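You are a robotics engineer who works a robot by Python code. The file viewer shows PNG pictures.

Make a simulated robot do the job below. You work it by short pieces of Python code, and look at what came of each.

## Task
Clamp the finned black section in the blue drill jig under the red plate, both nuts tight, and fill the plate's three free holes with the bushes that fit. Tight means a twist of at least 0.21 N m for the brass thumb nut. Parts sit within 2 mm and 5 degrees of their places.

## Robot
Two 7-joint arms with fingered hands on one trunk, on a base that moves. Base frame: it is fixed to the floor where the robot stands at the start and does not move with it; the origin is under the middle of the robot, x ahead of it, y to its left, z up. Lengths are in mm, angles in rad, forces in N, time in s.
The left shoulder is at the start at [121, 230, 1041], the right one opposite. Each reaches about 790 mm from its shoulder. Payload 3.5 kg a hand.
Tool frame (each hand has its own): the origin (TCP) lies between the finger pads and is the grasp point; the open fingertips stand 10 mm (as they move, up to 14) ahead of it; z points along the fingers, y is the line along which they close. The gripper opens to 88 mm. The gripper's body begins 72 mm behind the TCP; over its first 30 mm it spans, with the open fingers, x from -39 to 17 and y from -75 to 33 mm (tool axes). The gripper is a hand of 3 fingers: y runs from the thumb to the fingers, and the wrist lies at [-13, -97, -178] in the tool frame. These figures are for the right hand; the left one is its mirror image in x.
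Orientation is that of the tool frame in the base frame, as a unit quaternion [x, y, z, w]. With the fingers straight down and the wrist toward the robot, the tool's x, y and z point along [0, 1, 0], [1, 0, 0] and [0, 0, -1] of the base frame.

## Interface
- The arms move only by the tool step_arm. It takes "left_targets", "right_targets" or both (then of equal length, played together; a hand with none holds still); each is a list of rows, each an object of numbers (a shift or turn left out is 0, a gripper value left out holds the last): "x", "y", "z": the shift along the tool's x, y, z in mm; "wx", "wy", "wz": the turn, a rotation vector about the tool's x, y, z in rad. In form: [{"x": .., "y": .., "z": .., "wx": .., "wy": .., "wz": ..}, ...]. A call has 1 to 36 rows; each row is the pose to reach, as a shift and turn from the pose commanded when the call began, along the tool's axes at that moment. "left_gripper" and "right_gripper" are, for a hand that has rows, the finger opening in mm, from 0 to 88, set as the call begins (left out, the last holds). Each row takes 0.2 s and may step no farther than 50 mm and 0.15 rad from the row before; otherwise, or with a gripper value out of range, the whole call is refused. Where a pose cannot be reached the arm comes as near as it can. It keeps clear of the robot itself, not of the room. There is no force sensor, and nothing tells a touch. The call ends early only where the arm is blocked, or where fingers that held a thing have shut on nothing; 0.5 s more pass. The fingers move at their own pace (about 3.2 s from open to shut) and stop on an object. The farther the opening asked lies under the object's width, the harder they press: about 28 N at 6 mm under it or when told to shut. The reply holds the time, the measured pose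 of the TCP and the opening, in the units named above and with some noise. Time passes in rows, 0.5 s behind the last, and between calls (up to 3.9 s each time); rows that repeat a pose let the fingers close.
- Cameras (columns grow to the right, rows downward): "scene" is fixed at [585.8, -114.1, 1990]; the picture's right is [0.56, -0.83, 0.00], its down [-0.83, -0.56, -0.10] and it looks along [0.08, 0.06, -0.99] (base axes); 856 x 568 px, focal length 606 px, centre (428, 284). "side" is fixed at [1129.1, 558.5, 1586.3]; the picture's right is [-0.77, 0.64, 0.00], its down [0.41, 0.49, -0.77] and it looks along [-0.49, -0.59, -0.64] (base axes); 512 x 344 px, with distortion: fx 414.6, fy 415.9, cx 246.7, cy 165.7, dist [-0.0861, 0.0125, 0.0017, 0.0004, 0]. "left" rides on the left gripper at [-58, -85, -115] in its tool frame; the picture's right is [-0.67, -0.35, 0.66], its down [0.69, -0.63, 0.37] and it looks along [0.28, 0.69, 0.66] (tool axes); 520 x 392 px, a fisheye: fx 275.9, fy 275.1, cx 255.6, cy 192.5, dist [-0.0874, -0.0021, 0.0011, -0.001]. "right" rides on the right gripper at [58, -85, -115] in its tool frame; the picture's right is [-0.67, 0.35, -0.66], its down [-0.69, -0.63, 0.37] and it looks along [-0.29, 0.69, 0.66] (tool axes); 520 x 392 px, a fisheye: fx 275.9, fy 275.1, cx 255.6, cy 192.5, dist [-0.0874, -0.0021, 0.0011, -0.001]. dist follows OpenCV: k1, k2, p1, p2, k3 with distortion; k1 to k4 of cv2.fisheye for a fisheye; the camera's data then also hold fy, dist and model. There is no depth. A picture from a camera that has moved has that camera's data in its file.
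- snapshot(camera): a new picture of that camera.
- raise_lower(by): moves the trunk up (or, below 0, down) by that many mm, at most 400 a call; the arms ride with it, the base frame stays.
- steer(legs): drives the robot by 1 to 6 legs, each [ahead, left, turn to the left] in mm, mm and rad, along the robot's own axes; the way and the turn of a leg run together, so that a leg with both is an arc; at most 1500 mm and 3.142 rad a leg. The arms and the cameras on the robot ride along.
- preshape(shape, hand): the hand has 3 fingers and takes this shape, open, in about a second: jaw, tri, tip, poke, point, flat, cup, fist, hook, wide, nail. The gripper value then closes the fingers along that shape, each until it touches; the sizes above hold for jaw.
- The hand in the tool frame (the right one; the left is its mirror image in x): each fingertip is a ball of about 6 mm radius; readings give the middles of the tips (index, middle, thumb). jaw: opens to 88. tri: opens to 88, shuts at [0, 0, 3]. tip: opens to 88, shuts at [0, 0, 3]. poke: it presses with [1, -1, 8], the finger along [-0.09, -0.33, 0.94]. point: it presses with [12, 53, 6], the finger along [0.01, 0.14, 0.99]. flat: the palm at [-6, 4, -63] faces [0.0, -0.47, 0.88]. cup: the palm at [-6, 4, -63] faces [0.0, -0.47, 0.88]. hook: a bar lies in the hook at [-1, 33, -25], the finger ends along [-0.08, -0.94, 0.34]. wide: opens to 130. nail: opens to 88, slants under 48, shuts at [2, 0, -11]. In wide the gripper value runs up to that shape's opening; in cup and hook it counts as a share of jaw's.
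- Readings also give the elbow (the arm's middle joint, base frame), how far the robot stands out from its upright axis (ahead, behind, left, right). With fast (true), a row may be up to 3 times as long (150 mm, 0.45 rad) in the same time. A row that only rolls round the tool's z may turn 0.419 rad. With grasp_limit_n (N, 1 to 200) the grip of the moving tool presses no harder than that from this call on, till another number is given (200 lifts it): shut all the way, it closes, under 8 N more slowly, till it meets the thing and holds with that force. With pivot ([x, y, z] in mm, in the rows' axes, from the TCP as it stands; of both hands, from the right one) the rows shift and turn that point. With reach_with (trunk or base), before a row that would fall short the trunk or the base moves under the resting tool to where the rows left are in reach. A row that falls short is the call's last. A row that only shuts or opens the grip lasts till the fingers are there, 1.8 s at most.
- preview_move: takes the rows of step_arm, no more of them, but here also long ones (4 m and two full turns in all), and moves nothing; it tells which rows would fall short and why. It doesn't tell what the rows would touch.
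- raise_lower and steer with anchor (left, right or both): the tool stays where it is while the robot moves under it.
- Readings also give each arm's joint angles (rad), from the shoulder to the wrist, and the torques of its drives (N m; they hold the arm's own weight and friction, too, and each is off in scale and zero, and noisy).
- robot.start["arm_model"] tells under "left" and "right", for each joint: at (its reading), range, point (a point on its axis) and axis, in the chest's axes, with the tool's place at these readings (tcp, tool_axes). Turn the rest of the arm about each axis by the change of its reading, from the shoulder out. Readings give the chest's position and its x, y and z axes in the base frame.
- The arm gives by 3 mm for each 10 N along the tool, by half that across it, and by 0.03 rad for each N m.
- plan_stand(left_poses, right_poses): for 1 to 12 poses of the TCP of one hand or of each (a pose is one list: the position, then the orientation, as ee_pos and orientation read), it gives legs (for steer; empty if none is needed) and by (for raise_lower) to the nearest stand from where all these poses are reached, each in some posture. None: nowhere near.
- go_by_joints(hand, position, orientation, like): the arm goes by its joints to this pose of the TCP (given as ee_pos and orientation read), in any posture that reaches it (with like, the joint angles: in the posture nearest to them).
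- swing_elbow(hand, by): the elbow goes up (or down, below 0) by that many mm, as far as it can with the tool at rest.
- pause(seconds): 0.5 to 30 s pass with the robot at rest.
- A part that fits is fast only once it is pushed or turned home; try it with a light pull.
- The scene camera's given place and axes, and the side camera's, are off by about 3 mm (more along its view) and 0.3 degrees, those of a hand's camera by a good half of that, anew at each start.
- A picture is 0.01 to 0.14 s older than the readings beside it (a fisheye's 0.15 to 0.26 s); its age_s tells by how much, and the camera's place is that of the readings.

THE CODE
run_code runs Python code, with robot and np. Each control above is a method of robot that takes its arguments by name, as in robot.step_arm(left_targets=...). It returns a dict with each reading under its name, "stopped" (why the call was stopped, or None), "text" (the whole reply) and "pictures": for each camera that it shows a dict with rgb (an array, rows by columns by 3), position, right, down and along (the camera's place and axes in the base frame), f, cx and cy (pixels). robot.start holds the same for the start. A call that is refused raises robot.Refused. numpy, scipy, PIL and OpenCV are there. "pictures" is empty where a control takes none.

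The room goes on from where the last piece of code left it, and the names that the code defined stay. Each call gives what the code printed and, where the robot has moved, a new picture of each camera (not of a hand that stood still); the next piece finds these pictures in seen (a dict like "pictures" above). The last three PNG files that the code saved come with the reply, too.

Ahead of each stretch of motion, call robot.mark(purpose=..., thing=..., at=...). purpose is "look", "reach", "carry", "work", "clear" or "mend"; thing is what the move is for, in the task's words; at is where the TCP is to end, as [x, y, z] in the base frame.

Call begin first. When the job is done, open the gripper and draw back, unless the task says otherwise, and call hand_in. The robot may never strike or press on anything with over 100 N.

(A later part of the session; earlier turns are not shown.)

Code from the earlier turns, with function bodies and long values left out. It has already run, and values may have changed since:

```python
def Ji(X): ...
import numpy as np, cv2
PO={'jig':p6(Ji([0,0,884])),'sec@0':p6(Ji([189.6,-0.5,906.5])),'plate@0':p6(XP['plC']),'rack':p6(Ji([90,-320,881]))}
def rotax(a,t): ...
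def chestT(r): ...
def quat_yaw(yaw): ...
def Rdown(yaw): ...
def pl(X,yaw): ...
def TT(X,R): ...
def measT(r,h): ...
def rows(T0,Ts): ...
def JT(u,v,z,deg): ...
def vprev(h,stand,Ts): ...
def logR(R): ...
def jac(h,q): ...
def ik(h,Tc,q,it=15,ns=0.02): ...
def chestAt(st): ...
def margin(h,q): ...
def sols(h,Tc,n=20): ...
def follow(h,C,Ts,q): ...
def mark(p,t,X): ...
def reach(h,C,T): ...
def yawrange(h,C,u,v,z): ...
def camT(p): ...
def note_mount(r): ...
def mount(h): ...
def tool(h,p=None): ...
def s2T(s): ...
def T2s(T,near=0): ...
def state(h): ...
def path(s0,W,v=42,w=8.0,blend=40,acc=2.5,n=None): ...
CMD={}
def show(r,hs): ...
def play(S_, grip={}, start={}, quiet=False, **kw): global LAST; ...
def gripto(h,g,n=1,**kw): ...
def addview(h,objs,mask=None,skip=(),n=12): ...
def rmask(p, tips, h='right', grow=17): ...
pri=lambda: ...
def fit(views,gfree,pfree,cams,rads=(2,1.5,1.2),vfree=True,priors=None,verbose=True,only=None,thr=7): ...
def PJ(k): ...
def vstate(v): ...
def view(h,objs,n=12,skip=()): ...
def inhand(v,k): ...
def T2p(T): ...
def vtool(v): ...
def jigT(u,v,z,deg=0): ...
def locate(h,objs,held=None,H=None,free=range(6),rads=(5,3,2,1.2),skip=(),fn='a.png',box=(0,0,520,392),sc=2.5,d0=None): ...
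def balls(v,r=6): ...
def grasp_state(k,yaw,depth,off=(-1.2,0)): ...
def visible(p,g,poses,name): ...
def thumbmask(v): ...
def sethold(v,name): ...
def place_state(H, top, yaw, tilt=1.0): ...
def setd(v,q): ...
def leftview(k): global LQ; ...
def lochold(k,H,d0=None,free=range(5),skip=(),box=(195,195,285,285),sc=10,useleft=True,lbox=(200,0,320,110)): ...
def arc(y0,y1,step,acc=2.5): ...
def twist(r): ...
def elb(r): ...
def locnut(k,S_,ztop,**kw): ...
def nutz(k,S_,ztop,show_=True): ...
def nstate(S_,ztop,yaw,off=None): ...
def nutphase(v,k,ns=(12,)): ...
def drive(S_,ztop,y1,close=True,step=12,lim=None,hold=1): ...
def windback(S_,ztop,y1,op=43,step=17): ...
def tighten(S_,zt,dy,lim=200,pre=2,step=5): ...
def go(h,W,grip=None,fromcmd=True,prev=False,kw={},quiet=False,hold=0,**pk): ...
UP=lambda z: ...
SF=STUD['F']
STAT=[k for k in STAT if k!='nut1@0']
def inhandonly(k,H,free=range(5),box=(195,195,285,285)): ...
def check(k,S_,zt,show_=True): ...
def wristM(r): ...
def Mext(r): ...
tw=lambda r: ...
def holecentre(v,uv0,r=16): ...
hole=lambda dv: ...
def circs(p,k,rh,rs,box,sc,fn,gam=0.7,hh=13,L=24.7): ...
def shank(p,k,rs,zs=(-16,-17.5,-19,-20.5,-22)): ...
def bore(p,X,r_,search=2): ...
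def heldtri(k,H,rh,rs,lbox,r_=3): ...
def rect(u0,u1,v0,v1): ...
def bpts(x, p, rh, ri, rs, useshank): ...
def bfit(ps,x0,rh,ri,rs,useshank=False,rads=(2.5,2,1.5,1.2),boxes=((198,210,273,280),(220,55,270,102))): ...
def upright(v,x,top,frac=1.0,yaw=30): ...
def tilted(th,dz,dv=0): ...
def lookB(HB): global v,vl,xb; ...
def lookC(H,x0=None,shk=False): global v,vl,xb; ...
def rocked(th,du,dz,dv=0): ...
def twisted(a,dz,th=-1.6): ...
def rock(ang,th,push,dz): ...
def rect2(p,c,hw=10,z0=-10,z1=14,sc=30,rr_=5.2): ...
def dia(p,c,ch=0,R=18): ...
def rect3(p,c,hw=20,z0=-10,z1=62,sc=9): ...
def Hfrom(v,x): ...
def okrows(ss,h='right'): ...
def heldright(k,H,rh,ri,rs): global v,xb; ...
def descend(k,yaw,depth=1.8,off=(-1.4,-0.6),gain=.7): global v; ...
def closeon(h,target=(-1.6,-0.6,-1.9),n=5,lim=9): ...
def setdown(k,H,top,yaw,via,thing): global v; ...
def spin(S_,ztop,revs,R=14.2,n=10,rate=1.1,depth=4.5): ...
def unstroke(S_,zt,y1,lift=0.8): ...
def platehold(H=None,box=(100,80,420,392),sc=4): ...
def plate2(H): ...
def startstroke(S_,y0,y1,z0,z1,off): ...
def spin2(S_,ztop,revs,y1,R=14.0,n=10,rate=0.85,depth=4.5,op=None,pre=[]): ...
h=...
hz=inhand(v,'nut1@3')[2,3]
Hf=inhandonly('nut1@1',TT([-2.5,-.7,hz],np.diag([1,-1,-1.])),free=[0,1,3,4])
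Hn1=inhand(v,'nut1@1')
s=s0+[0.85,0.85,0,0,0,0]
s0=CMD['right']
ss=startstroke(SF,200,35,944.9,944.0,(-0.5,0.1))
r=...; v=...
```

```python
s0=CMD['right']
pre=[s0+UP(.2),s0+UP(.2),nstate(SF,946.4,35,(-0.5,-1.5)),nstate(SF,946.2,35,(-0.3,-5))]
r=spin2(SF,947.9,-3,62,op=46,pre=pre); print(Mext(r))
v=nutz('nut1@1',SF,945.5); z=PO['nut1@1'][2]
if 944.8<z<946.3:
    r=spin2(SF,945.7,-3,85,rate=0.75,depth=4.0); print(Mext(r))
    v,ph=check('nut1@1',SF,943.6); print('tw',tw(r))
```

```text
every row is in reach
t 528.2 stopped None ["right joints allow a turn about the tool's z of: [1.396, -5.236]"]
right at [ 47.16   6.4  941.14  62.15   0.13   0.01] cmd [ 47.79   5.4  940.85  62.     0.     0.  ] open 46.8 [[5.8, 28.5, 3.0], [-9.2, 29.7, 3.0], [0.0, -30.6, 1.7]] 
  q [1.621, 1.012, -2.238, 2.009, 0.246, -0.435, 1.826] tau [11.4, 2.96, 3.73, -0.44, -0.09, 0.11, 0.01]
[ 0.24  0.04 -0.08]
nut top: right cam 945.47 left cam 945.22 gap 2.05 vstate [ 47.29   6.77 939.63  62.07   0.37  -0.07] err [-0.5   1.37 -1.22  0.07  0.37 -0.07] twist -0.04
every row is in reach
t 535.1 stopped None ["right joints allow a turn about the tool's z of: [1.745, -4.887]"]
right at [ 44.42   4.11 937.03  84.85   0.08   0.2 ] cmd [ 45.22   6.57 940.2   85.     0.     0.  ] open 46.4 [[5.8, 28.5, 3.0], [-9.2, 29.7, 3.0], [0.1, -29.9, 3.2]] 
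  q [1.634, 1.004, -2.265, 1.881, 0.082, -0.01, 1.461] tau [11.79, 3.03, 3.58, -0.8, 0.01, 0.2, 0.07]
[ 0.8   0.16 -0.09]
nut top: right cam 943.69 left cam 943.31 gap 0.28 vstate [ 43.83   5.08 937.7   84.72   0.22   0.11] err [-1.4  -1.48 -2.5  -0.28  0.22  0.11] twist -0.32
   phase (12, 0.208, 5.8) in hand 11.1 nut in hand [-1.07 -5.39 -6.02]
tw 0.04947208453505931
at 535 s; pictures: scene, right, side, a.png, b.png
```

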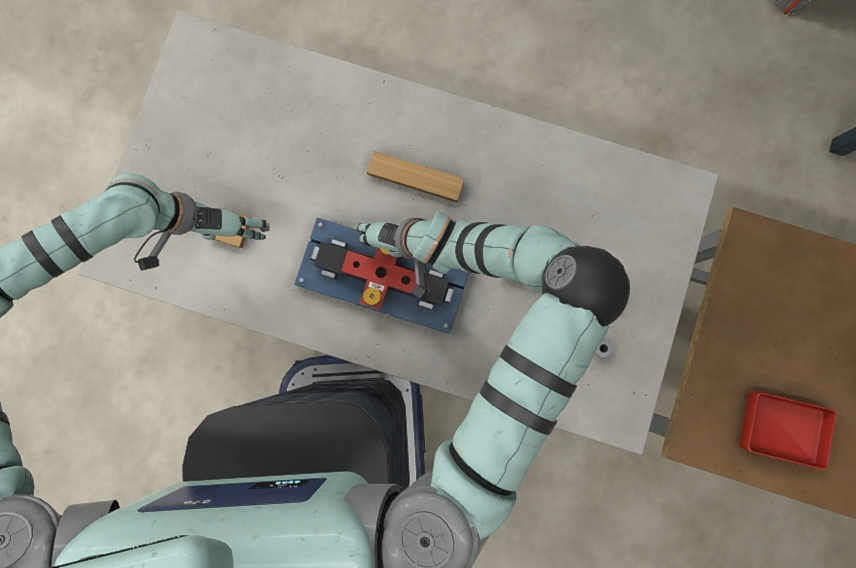

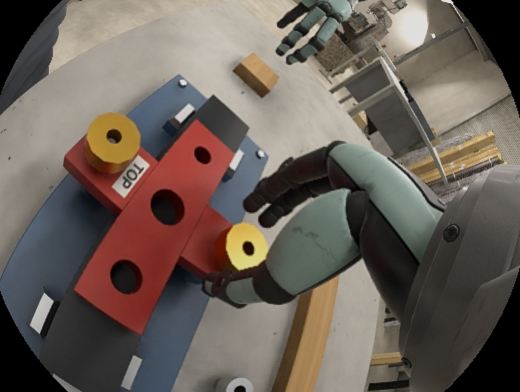

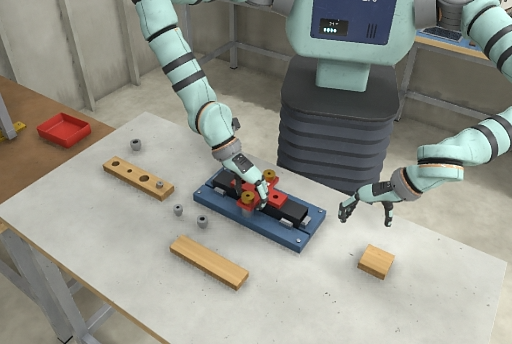

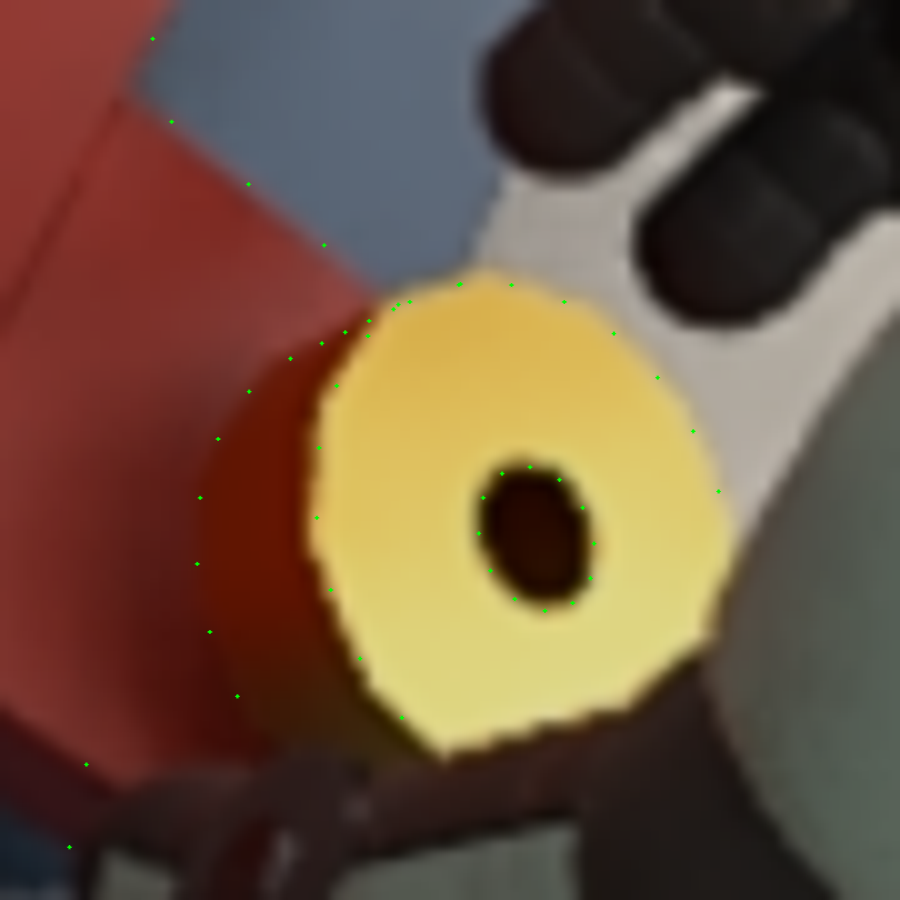

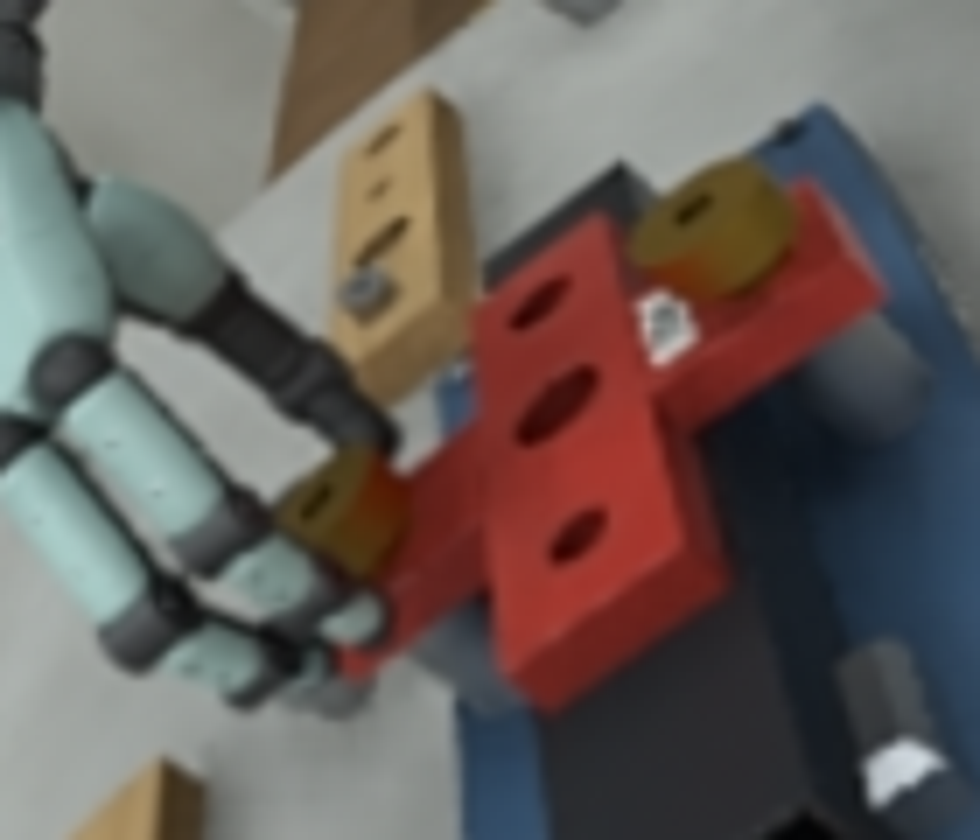

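```python
Y=92.5
s0=CMD['right']; a=nstate(SF,943.3,Y,(-2.1,-0.6))
r=play({'right':[s0+(a-s0)*.5,s0+(a-s0)*.9,a]},{'right':38},{'right':s0})
v,ph=check('nut1@1',SF,943.5); print('tw',tw(r),Mext(r)); h=inhand(v,'nut1@1')[:3,3]
e=(vstate(v)-CMD['right'])*[.6,.6,.6,0,0,0]; CMD['right']=CMD['right']+e; s0=CMD['right']
a=nstate(SF,942.4,Y,(-2.3,-0.6))
ss=[a]*3+[nstate(SF,942.4,Y-d,(o,-0.6)) for d,o in ((3,-2.2),(9,-1.9),(15,-1.6),(18,-1.4))]
r=play({'right':ss},{'right':0},{'right':s0},grasp_limit_n=14)
v,ph=check('nut1@1',SF,943.5); print('tw',tw(r),Mext(r))
```

```text
t 536.0 stopped None ["right joints allow a turn about the tool's z of: [1.92, -4.712]"]
right at [ 41.69  -1.87 938.37  92.54   0.09   0.33] cmd [ 42.47  -0.1  940.7   92.5    0.     0.  ] open 37.5 [[4.7, 24.9, 3.8], [-8.7, 25.3, 2.8], [-0.3, -24.7, 1.9]] 
  q [1.644, 1.005, -2.283, 1.848, -0.002, 0.129, 1.37] tau [11.83, 2.98, 3.53, -1.01, 0.06, 0.23, 0.08]
nut top: right cam 943.72 left cam 943.62 gap 0.30 vstate [ 42.5   -0.27 938.51  92.11   0.2    0.06] err [ 0.03 -0.18 -2.19 -0.39  0.2   0.06] twist 0.06
   phase (12, 0.177, 6.1) in hand 4.0 nut in hand [-1.95 -0.3  -5.21]
tw 0.013158868767355949 [-0.1   0.08 -0.02]
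t 538.7 stopped None ["right joints allow a turn about the tool's z of: [1.571, -5.061]"]
right at [ 39.92   0.31 939.18  74.76   0.18   0.28] cmd [ 43.4    0.35 939.8   74.5    0.     0.  ] open 20.1 [[6.3, 13.5, 2.4], [-8.8, 17.8, 2.3], [-1.7, -17.5, 1.4]] 
  q [1.635, 1.037, -2.264, 1.965, 0.103, -0.197, 1.658] tau [11.93, 4.99, 4.33, -3.59, -0.19, -0.99, 0.01]
nut top: right cam 943.59 left cam 943.36 gap 0.17 vstate [ 40.58   0.73 939.38  75.1    0.31   0.22] err [-2.82  0.38 -0.42  0.6   0.31  0.22] twist 0.10
   phase (12, 0.302, 2.9) in hand 17.8 nut in hand [-3.96  0.08 -4.22]
tw 0.10616855604639484 [-0.52 -0.94  0.66]
at 539 s; pictures: scene, right, side, a.png, b.png
```

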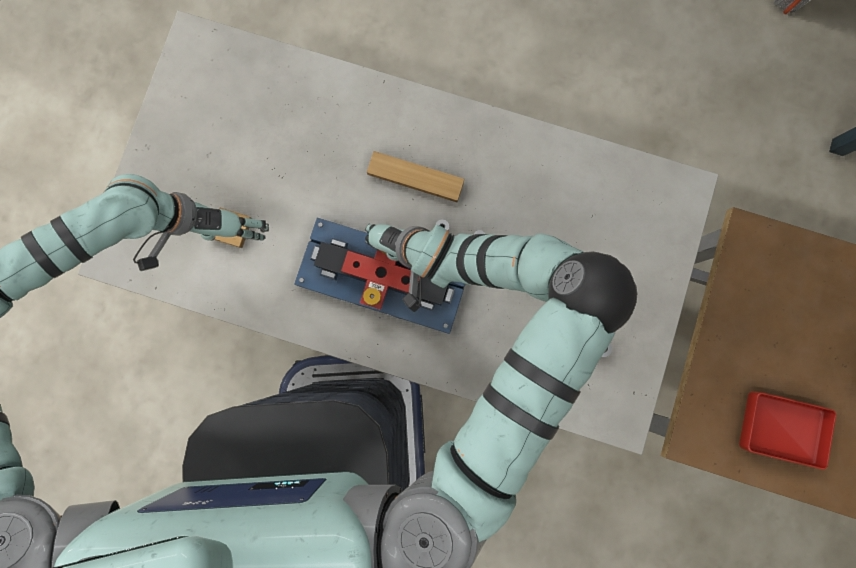

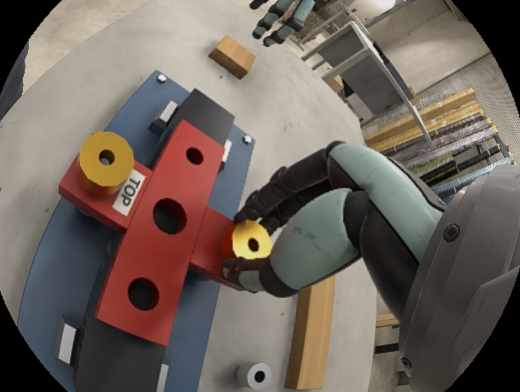

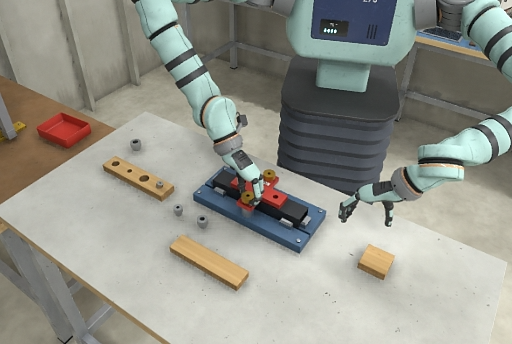

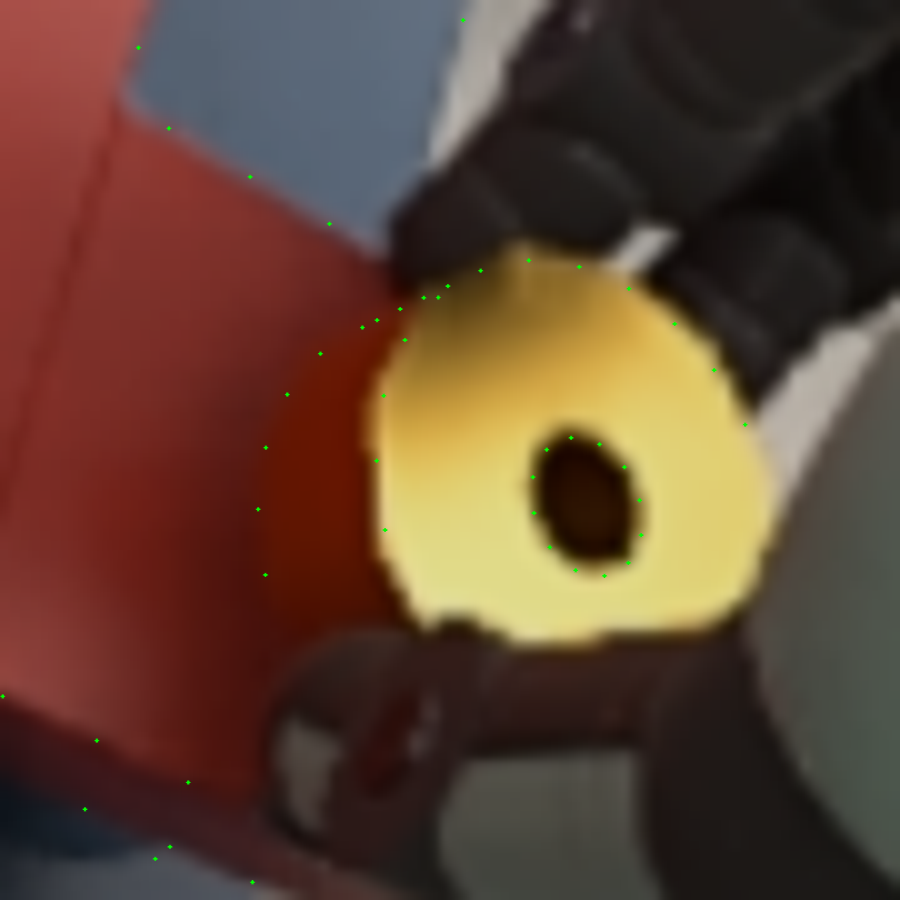

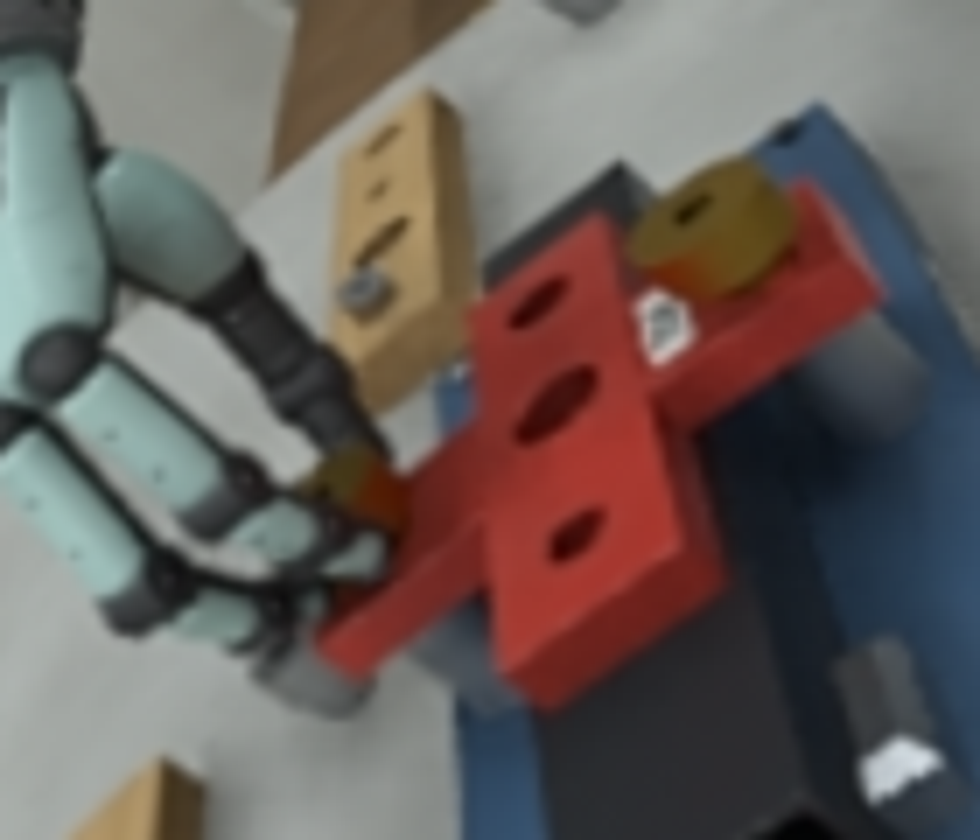

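```python
s0=CMD['right']
ss=[nstate(SF,942.6,74.5-d,(o,-0.4)) for d,o in ((1.5,-0.3),(4,0.8),(5.5,1.2))]
r=play({'right':ss},{},{'right':s0})
v,ph=check('nut1@1',SF,943.5); print('tw',tw(r),Mext(r))
```

```text
t 539.6 stopped None ["right joints allow a turn about the tool's z of: [1.571, -5.061]"]
right at [ 40.94   0.67 939.3   69.54  -0.13   0.43] cmd [ 45.86  -0.66 940.    69.     0.     0.  ] open 20.0 [[6.3, 13.5, 2.4], [-9.0, 16.9, 3.0], [-0.1, -16.6, 2.0]] 
  q [1.635, 1.035, -2.26, 1.991, 0.173, -0.291, 1.712] tau [13.72, 6.49, 4.05, -4.5, -0.2, -1.58, -0.02]
nut top: right cam 943.70 left cam 943.23 gap 0.28 vstate [ 41.78   1.19 939.84  70.95   0.08   0.06] err [-4.08  1.85 -0.16  1.95  0.08  0.06] twist 0.20
   phase (12, 0.256, 27.0) in hand 16.0 nut in hand [-2.78 -0.59 -3.86]
tw 0.20192427093404358 [-0.27 -1.49  1.03]
at 540 s; pictures: scene, right, side, a.png, b.png
```

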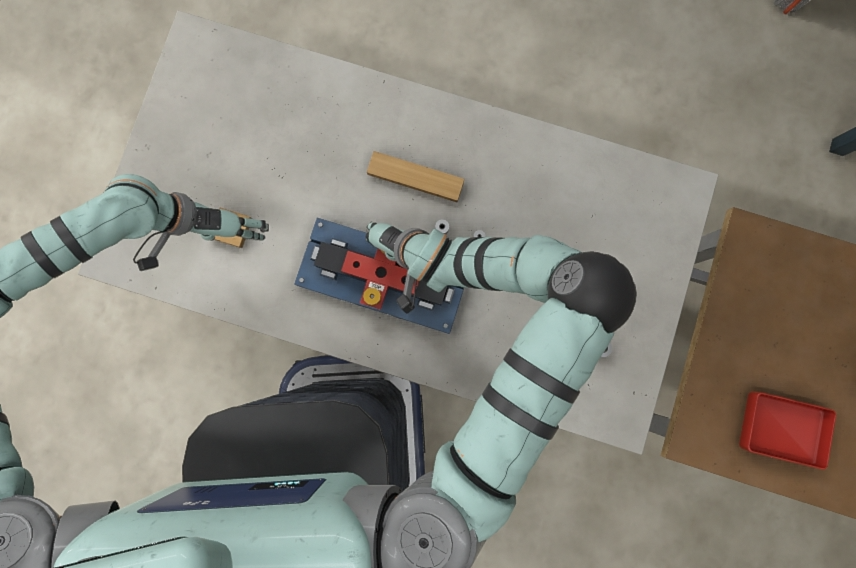

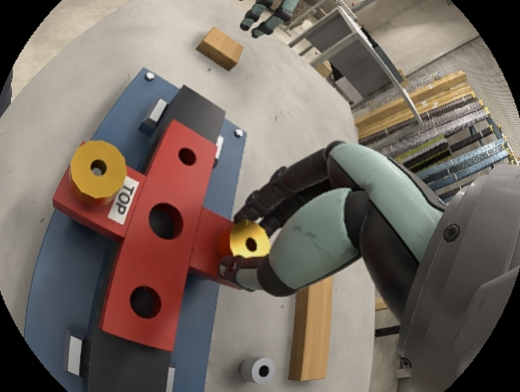

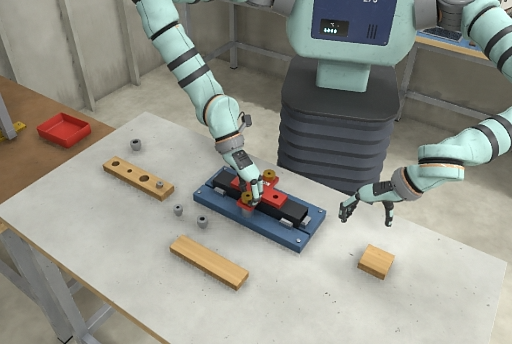

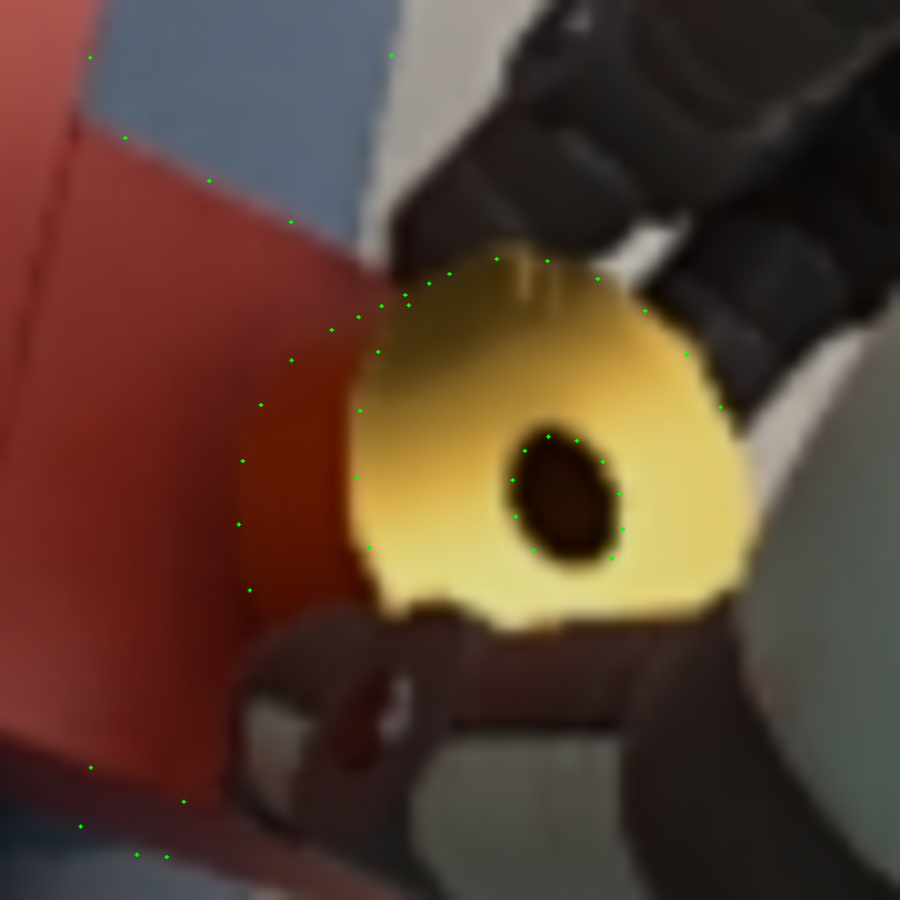

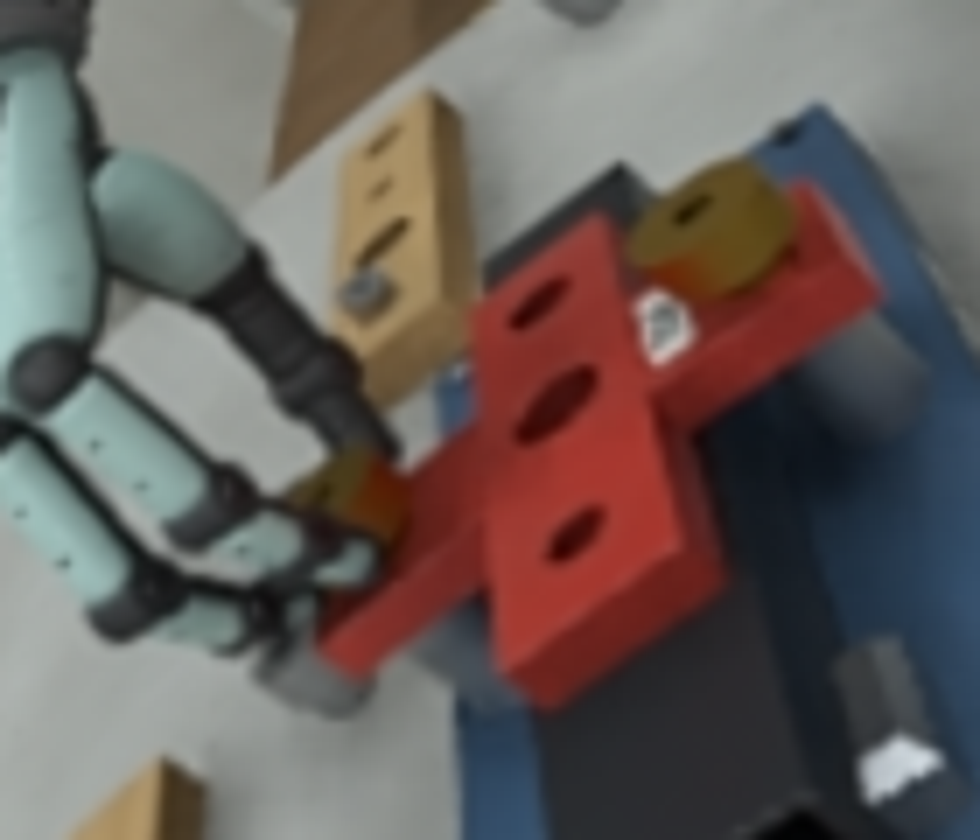

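```python
s0=CMD['right']
ss=[nstate(SF,942.8,69-d,(o,-0.5)) for d,o in ((1,0.6),(4,0.2),(10,0),(14,0))]
r=play({'right':ss},{'right':0},{'right':s0},grasp_limit_n=200)
v,ph=check('nut1@1',SF,943.5); print('tw',tw(r),Mext(r))
```

```text
t 540.7 stopped None ["right joints allow a turn about the tool's z of: [1.222, -5.411]"]
right at [ 40.79   0.55 938.97  55.68   0.16   0.35] cmd [ 44.88  -0.19 940.2   55.     0.     0.  ] open 16.6 [[9.2, 11.8, 3.0], [-8.2, 18.0, 3.2], [-1.8, -16.4, 1.3]] 
  q [1.593, 1.044, -2.201, 2.065, 0.333, -0.565, 1.871] tau [12.08, 7.69, 3.82, -3.93, -0.3, -1.68, 0.06]
nut top: right cam 943.41 left cam 943.32 gap -0.01 vstate [ 41.82   1.12 939.91  56.56   0.3    0.22] err [-3.06  1.31 -0.29  1.56  0.3   0.22] twist 0.28
   phase (12, 0.199, 22.2) in hand 25.6 nut in hand [-2.77  0.38 -3.52]
tw 0.27446749367041867 [-0.59 -1.47  1.12]
at 541 s; pictures: scene, right, side, a.png, b.png
```

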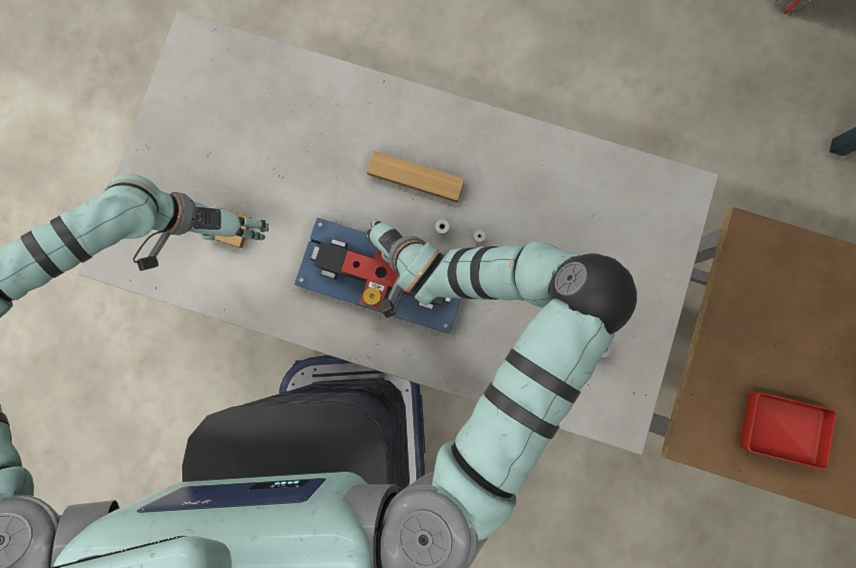

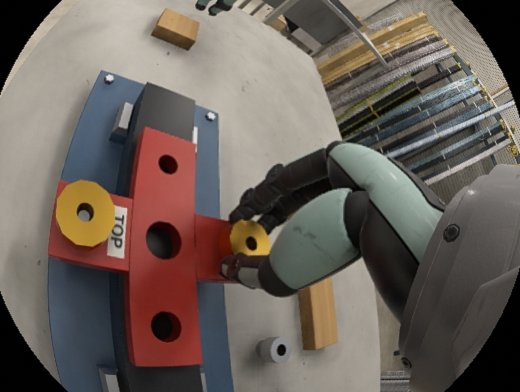

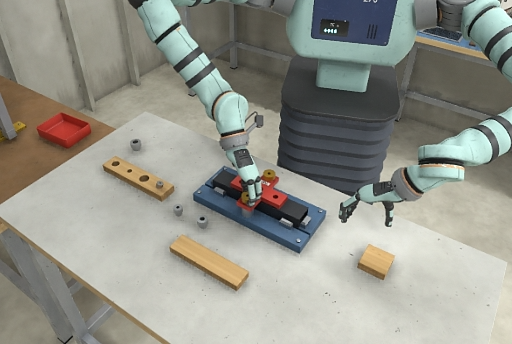

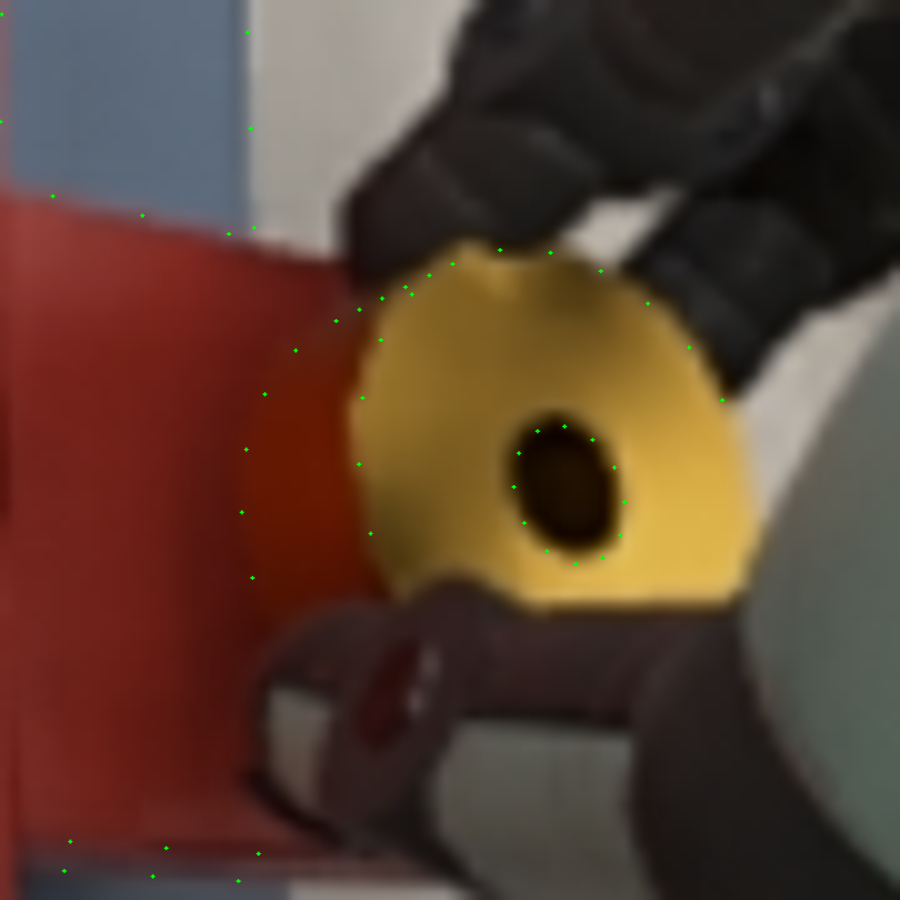

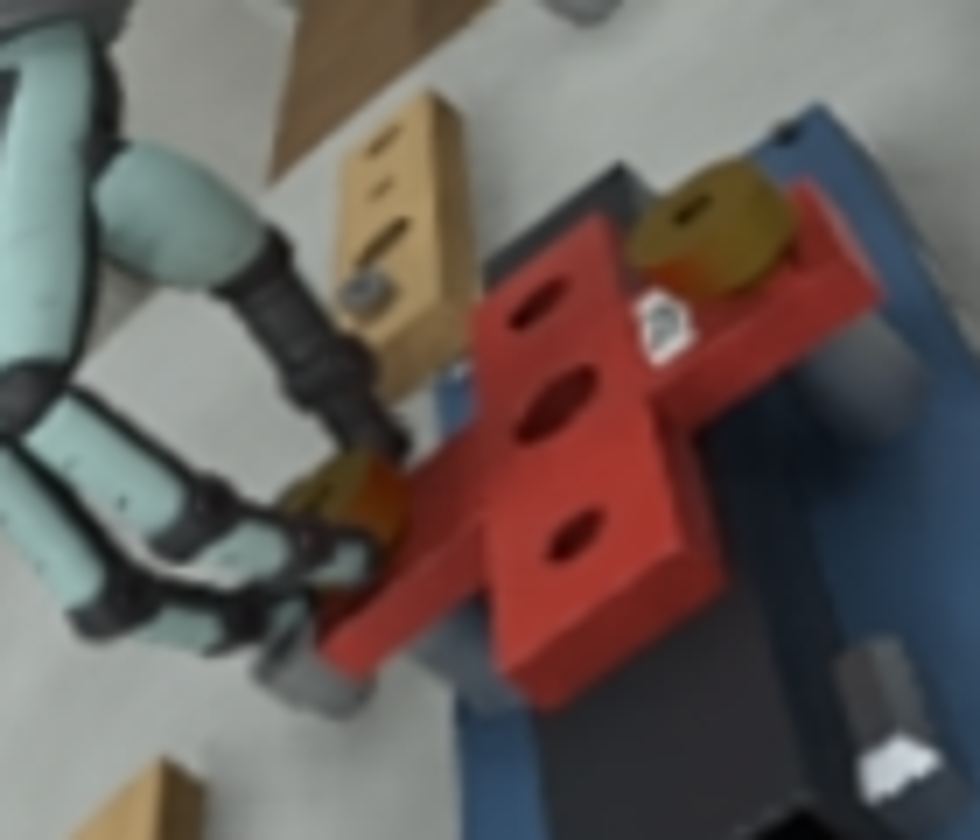

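```python
s0=CMD['right']
ss=[nstate(SF,942.9,55-d,(o,-0.4)) for d,o in ((4,-0.2),(10,-0.4),(13,-0.5),(14,-0.5))]
r=play({'right':ss},{},{'right':s0})
v,ph=check('nut1@1',SF,943.5); print('tw',tw(r),Mext(r))
```

```text
t 542.0 stopped None ["right joints allow a turn about the tool's z of: [1.047, -5.585]"]
right at [ 42.97  -0.18 939.43  41.38   0.08  -0.04] cmd [ 44.57   0.04 940.3   41.     0.     0.  ] open 16.0 [[10.2, 11.8, 3.3], [-9.9, 16.0, 2.9], [1.3, -16.4, 2.3]] 
  q [1.548, 1.023, -2.133, 2.117, 0.501, -0.855, 2.066] tau [12.17, 5.49, 4.28, -1.9, -0.23, -1.1, 0.12]
nut top: right cam 943.54 left cam 943.24 gap 0.12 vstate [ 41.5    2.44 940.09  41.94   0.05  -0.08] err [-3.07  2.41 -0.21  0.94  0.05 -0.08] twist 0.26
   phase (12, 0.278, 11.1) in hand 29.2 nut in hand [-3.74  0.57 -3.45]
tw 0.2467266482690772 [-0.41 -0.91  0.77]
at 542 s; pictures: scene, right, side, a.png, b.png
```

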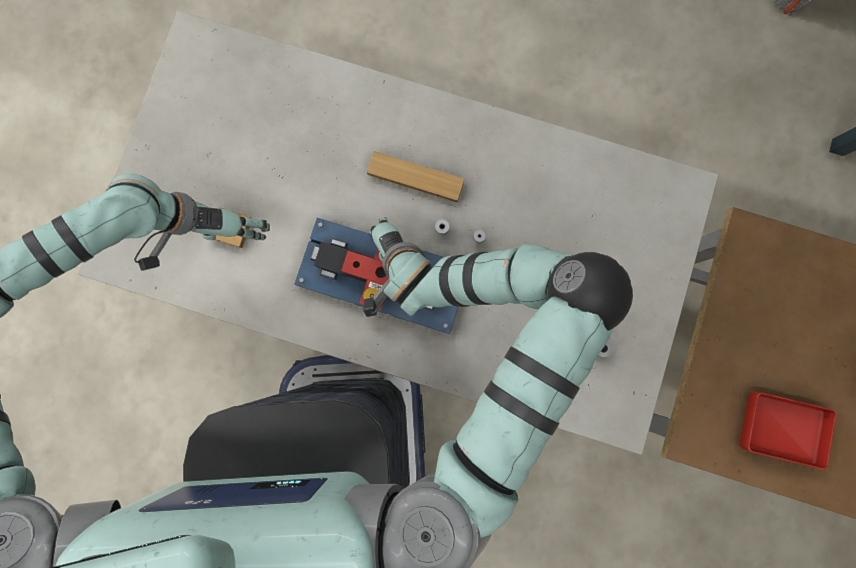

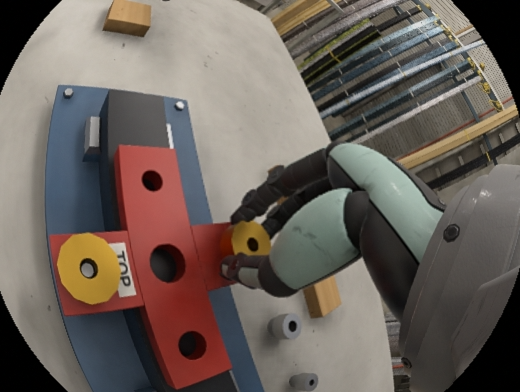

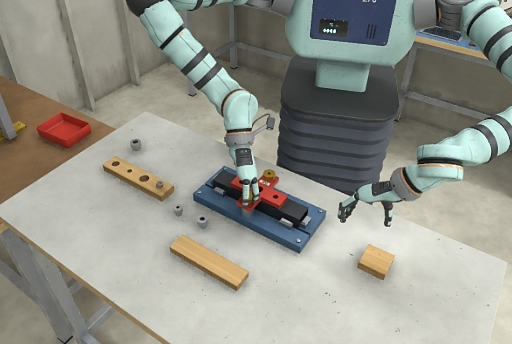

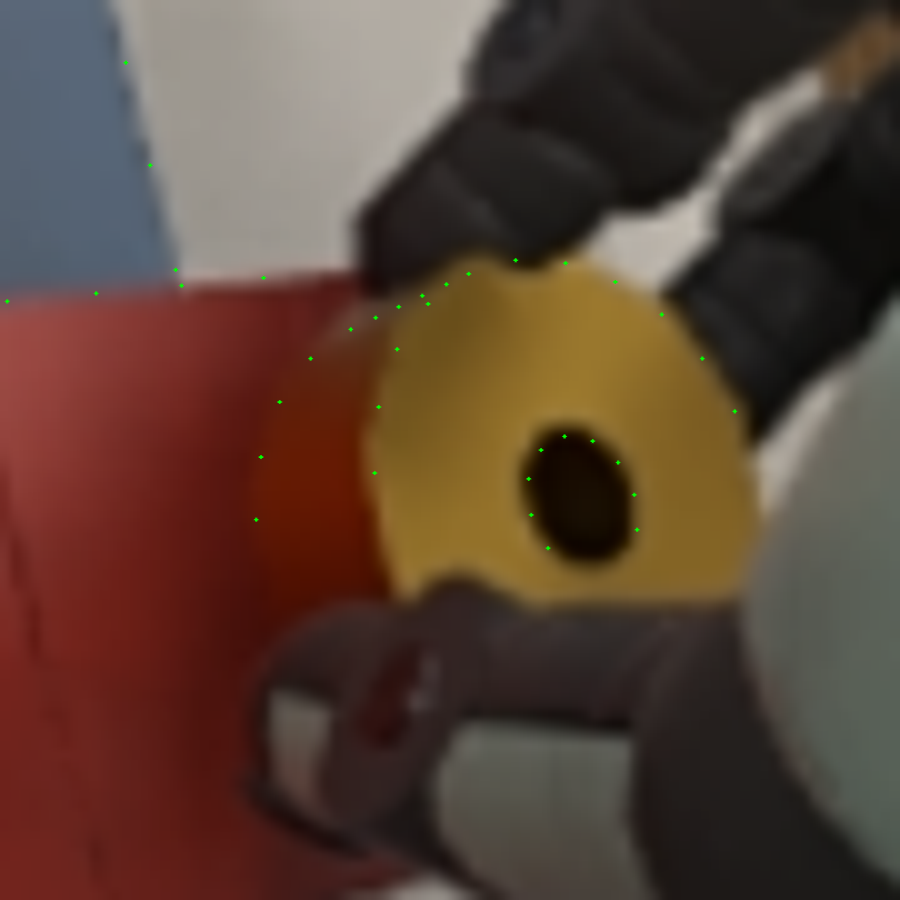

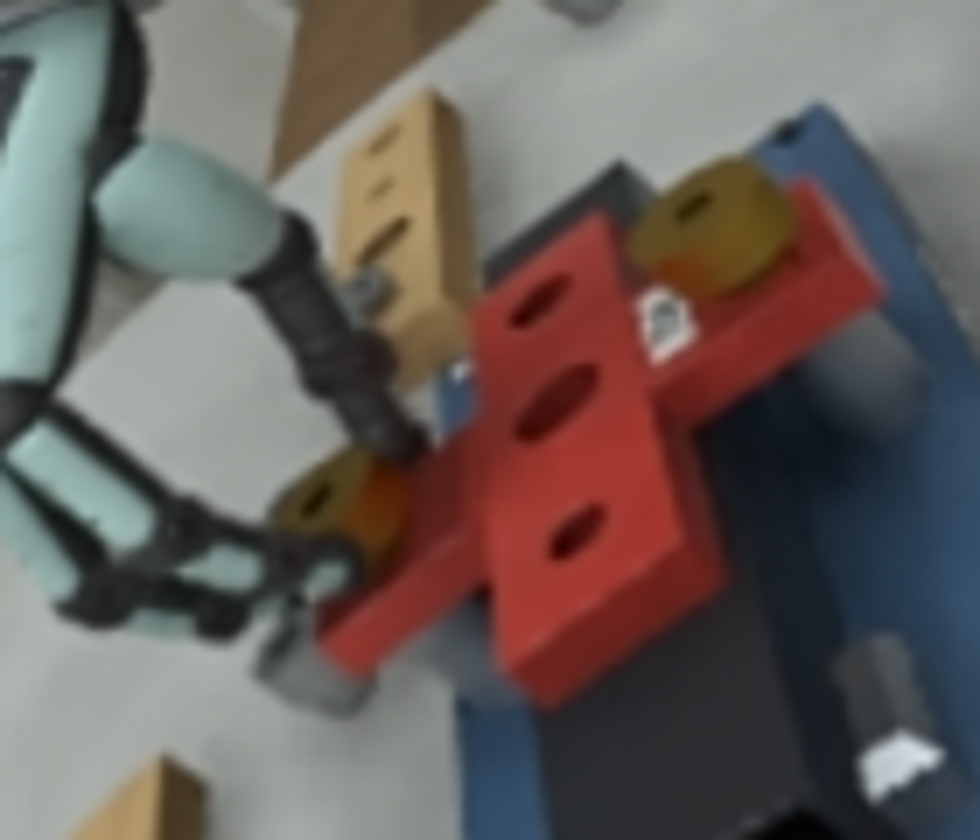

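```python
s0=CMD['right']
ss=[nstate(SF,942.9,41-d,(o,-0.3)) for d,o in ((3,-0.6),(8,-0.6),(11,-0.6),(12,-0.6))]
r=play({'right':ss},{},{'right':s0})
v,ph=check('nut1@1',SF,943.5); print('tw',tw(r),Mext(r))
```

```text
t 543.9 stopped stopped in row 4 (right hand): the held thing left the tool; the commanded pose is now the measured one ["right joints allow a turn about the tool's z of: [0.873, -5.76]", 'stopped in row 4 (right hand): the held thing left the tool; the commanded pose is now the measured one']
right at [ 43.7   10.91 941.62  29.5    0.54  -0.14] cmd [ 44.56   0.07 940.3   29.     0.     0.  ] open 6.6 [[3.2, 5.9, 3.1], [-8.8, 12.7, 4.0], [10.1, 5.3, -4.5]] 
  q [1.52, 0.962, -2.077, 2.119, 0.644, -1.075, 2.269] tau [7.42, 7.18, -1.21, 0.58, 1.04, -0.7, -0.3]
nut top: right cam 943.07 left cam 943.36 gap -0.35 vstate [ 45.2   12.41 940.97  29.61   0.65  -0.07] err [ 0.64 12.35  0.67  0.61  0.65 -0.07] twist 0.00
   phase (12, 0.168, 11.4) in hand 11.8 nut in hand [-10.68  -6.65  -2.25]
tw -0.008292489281712632 [ 1.32 -1.6   0.77]
at 544 s; pictures: scene, right, side, a.png, b.png
```

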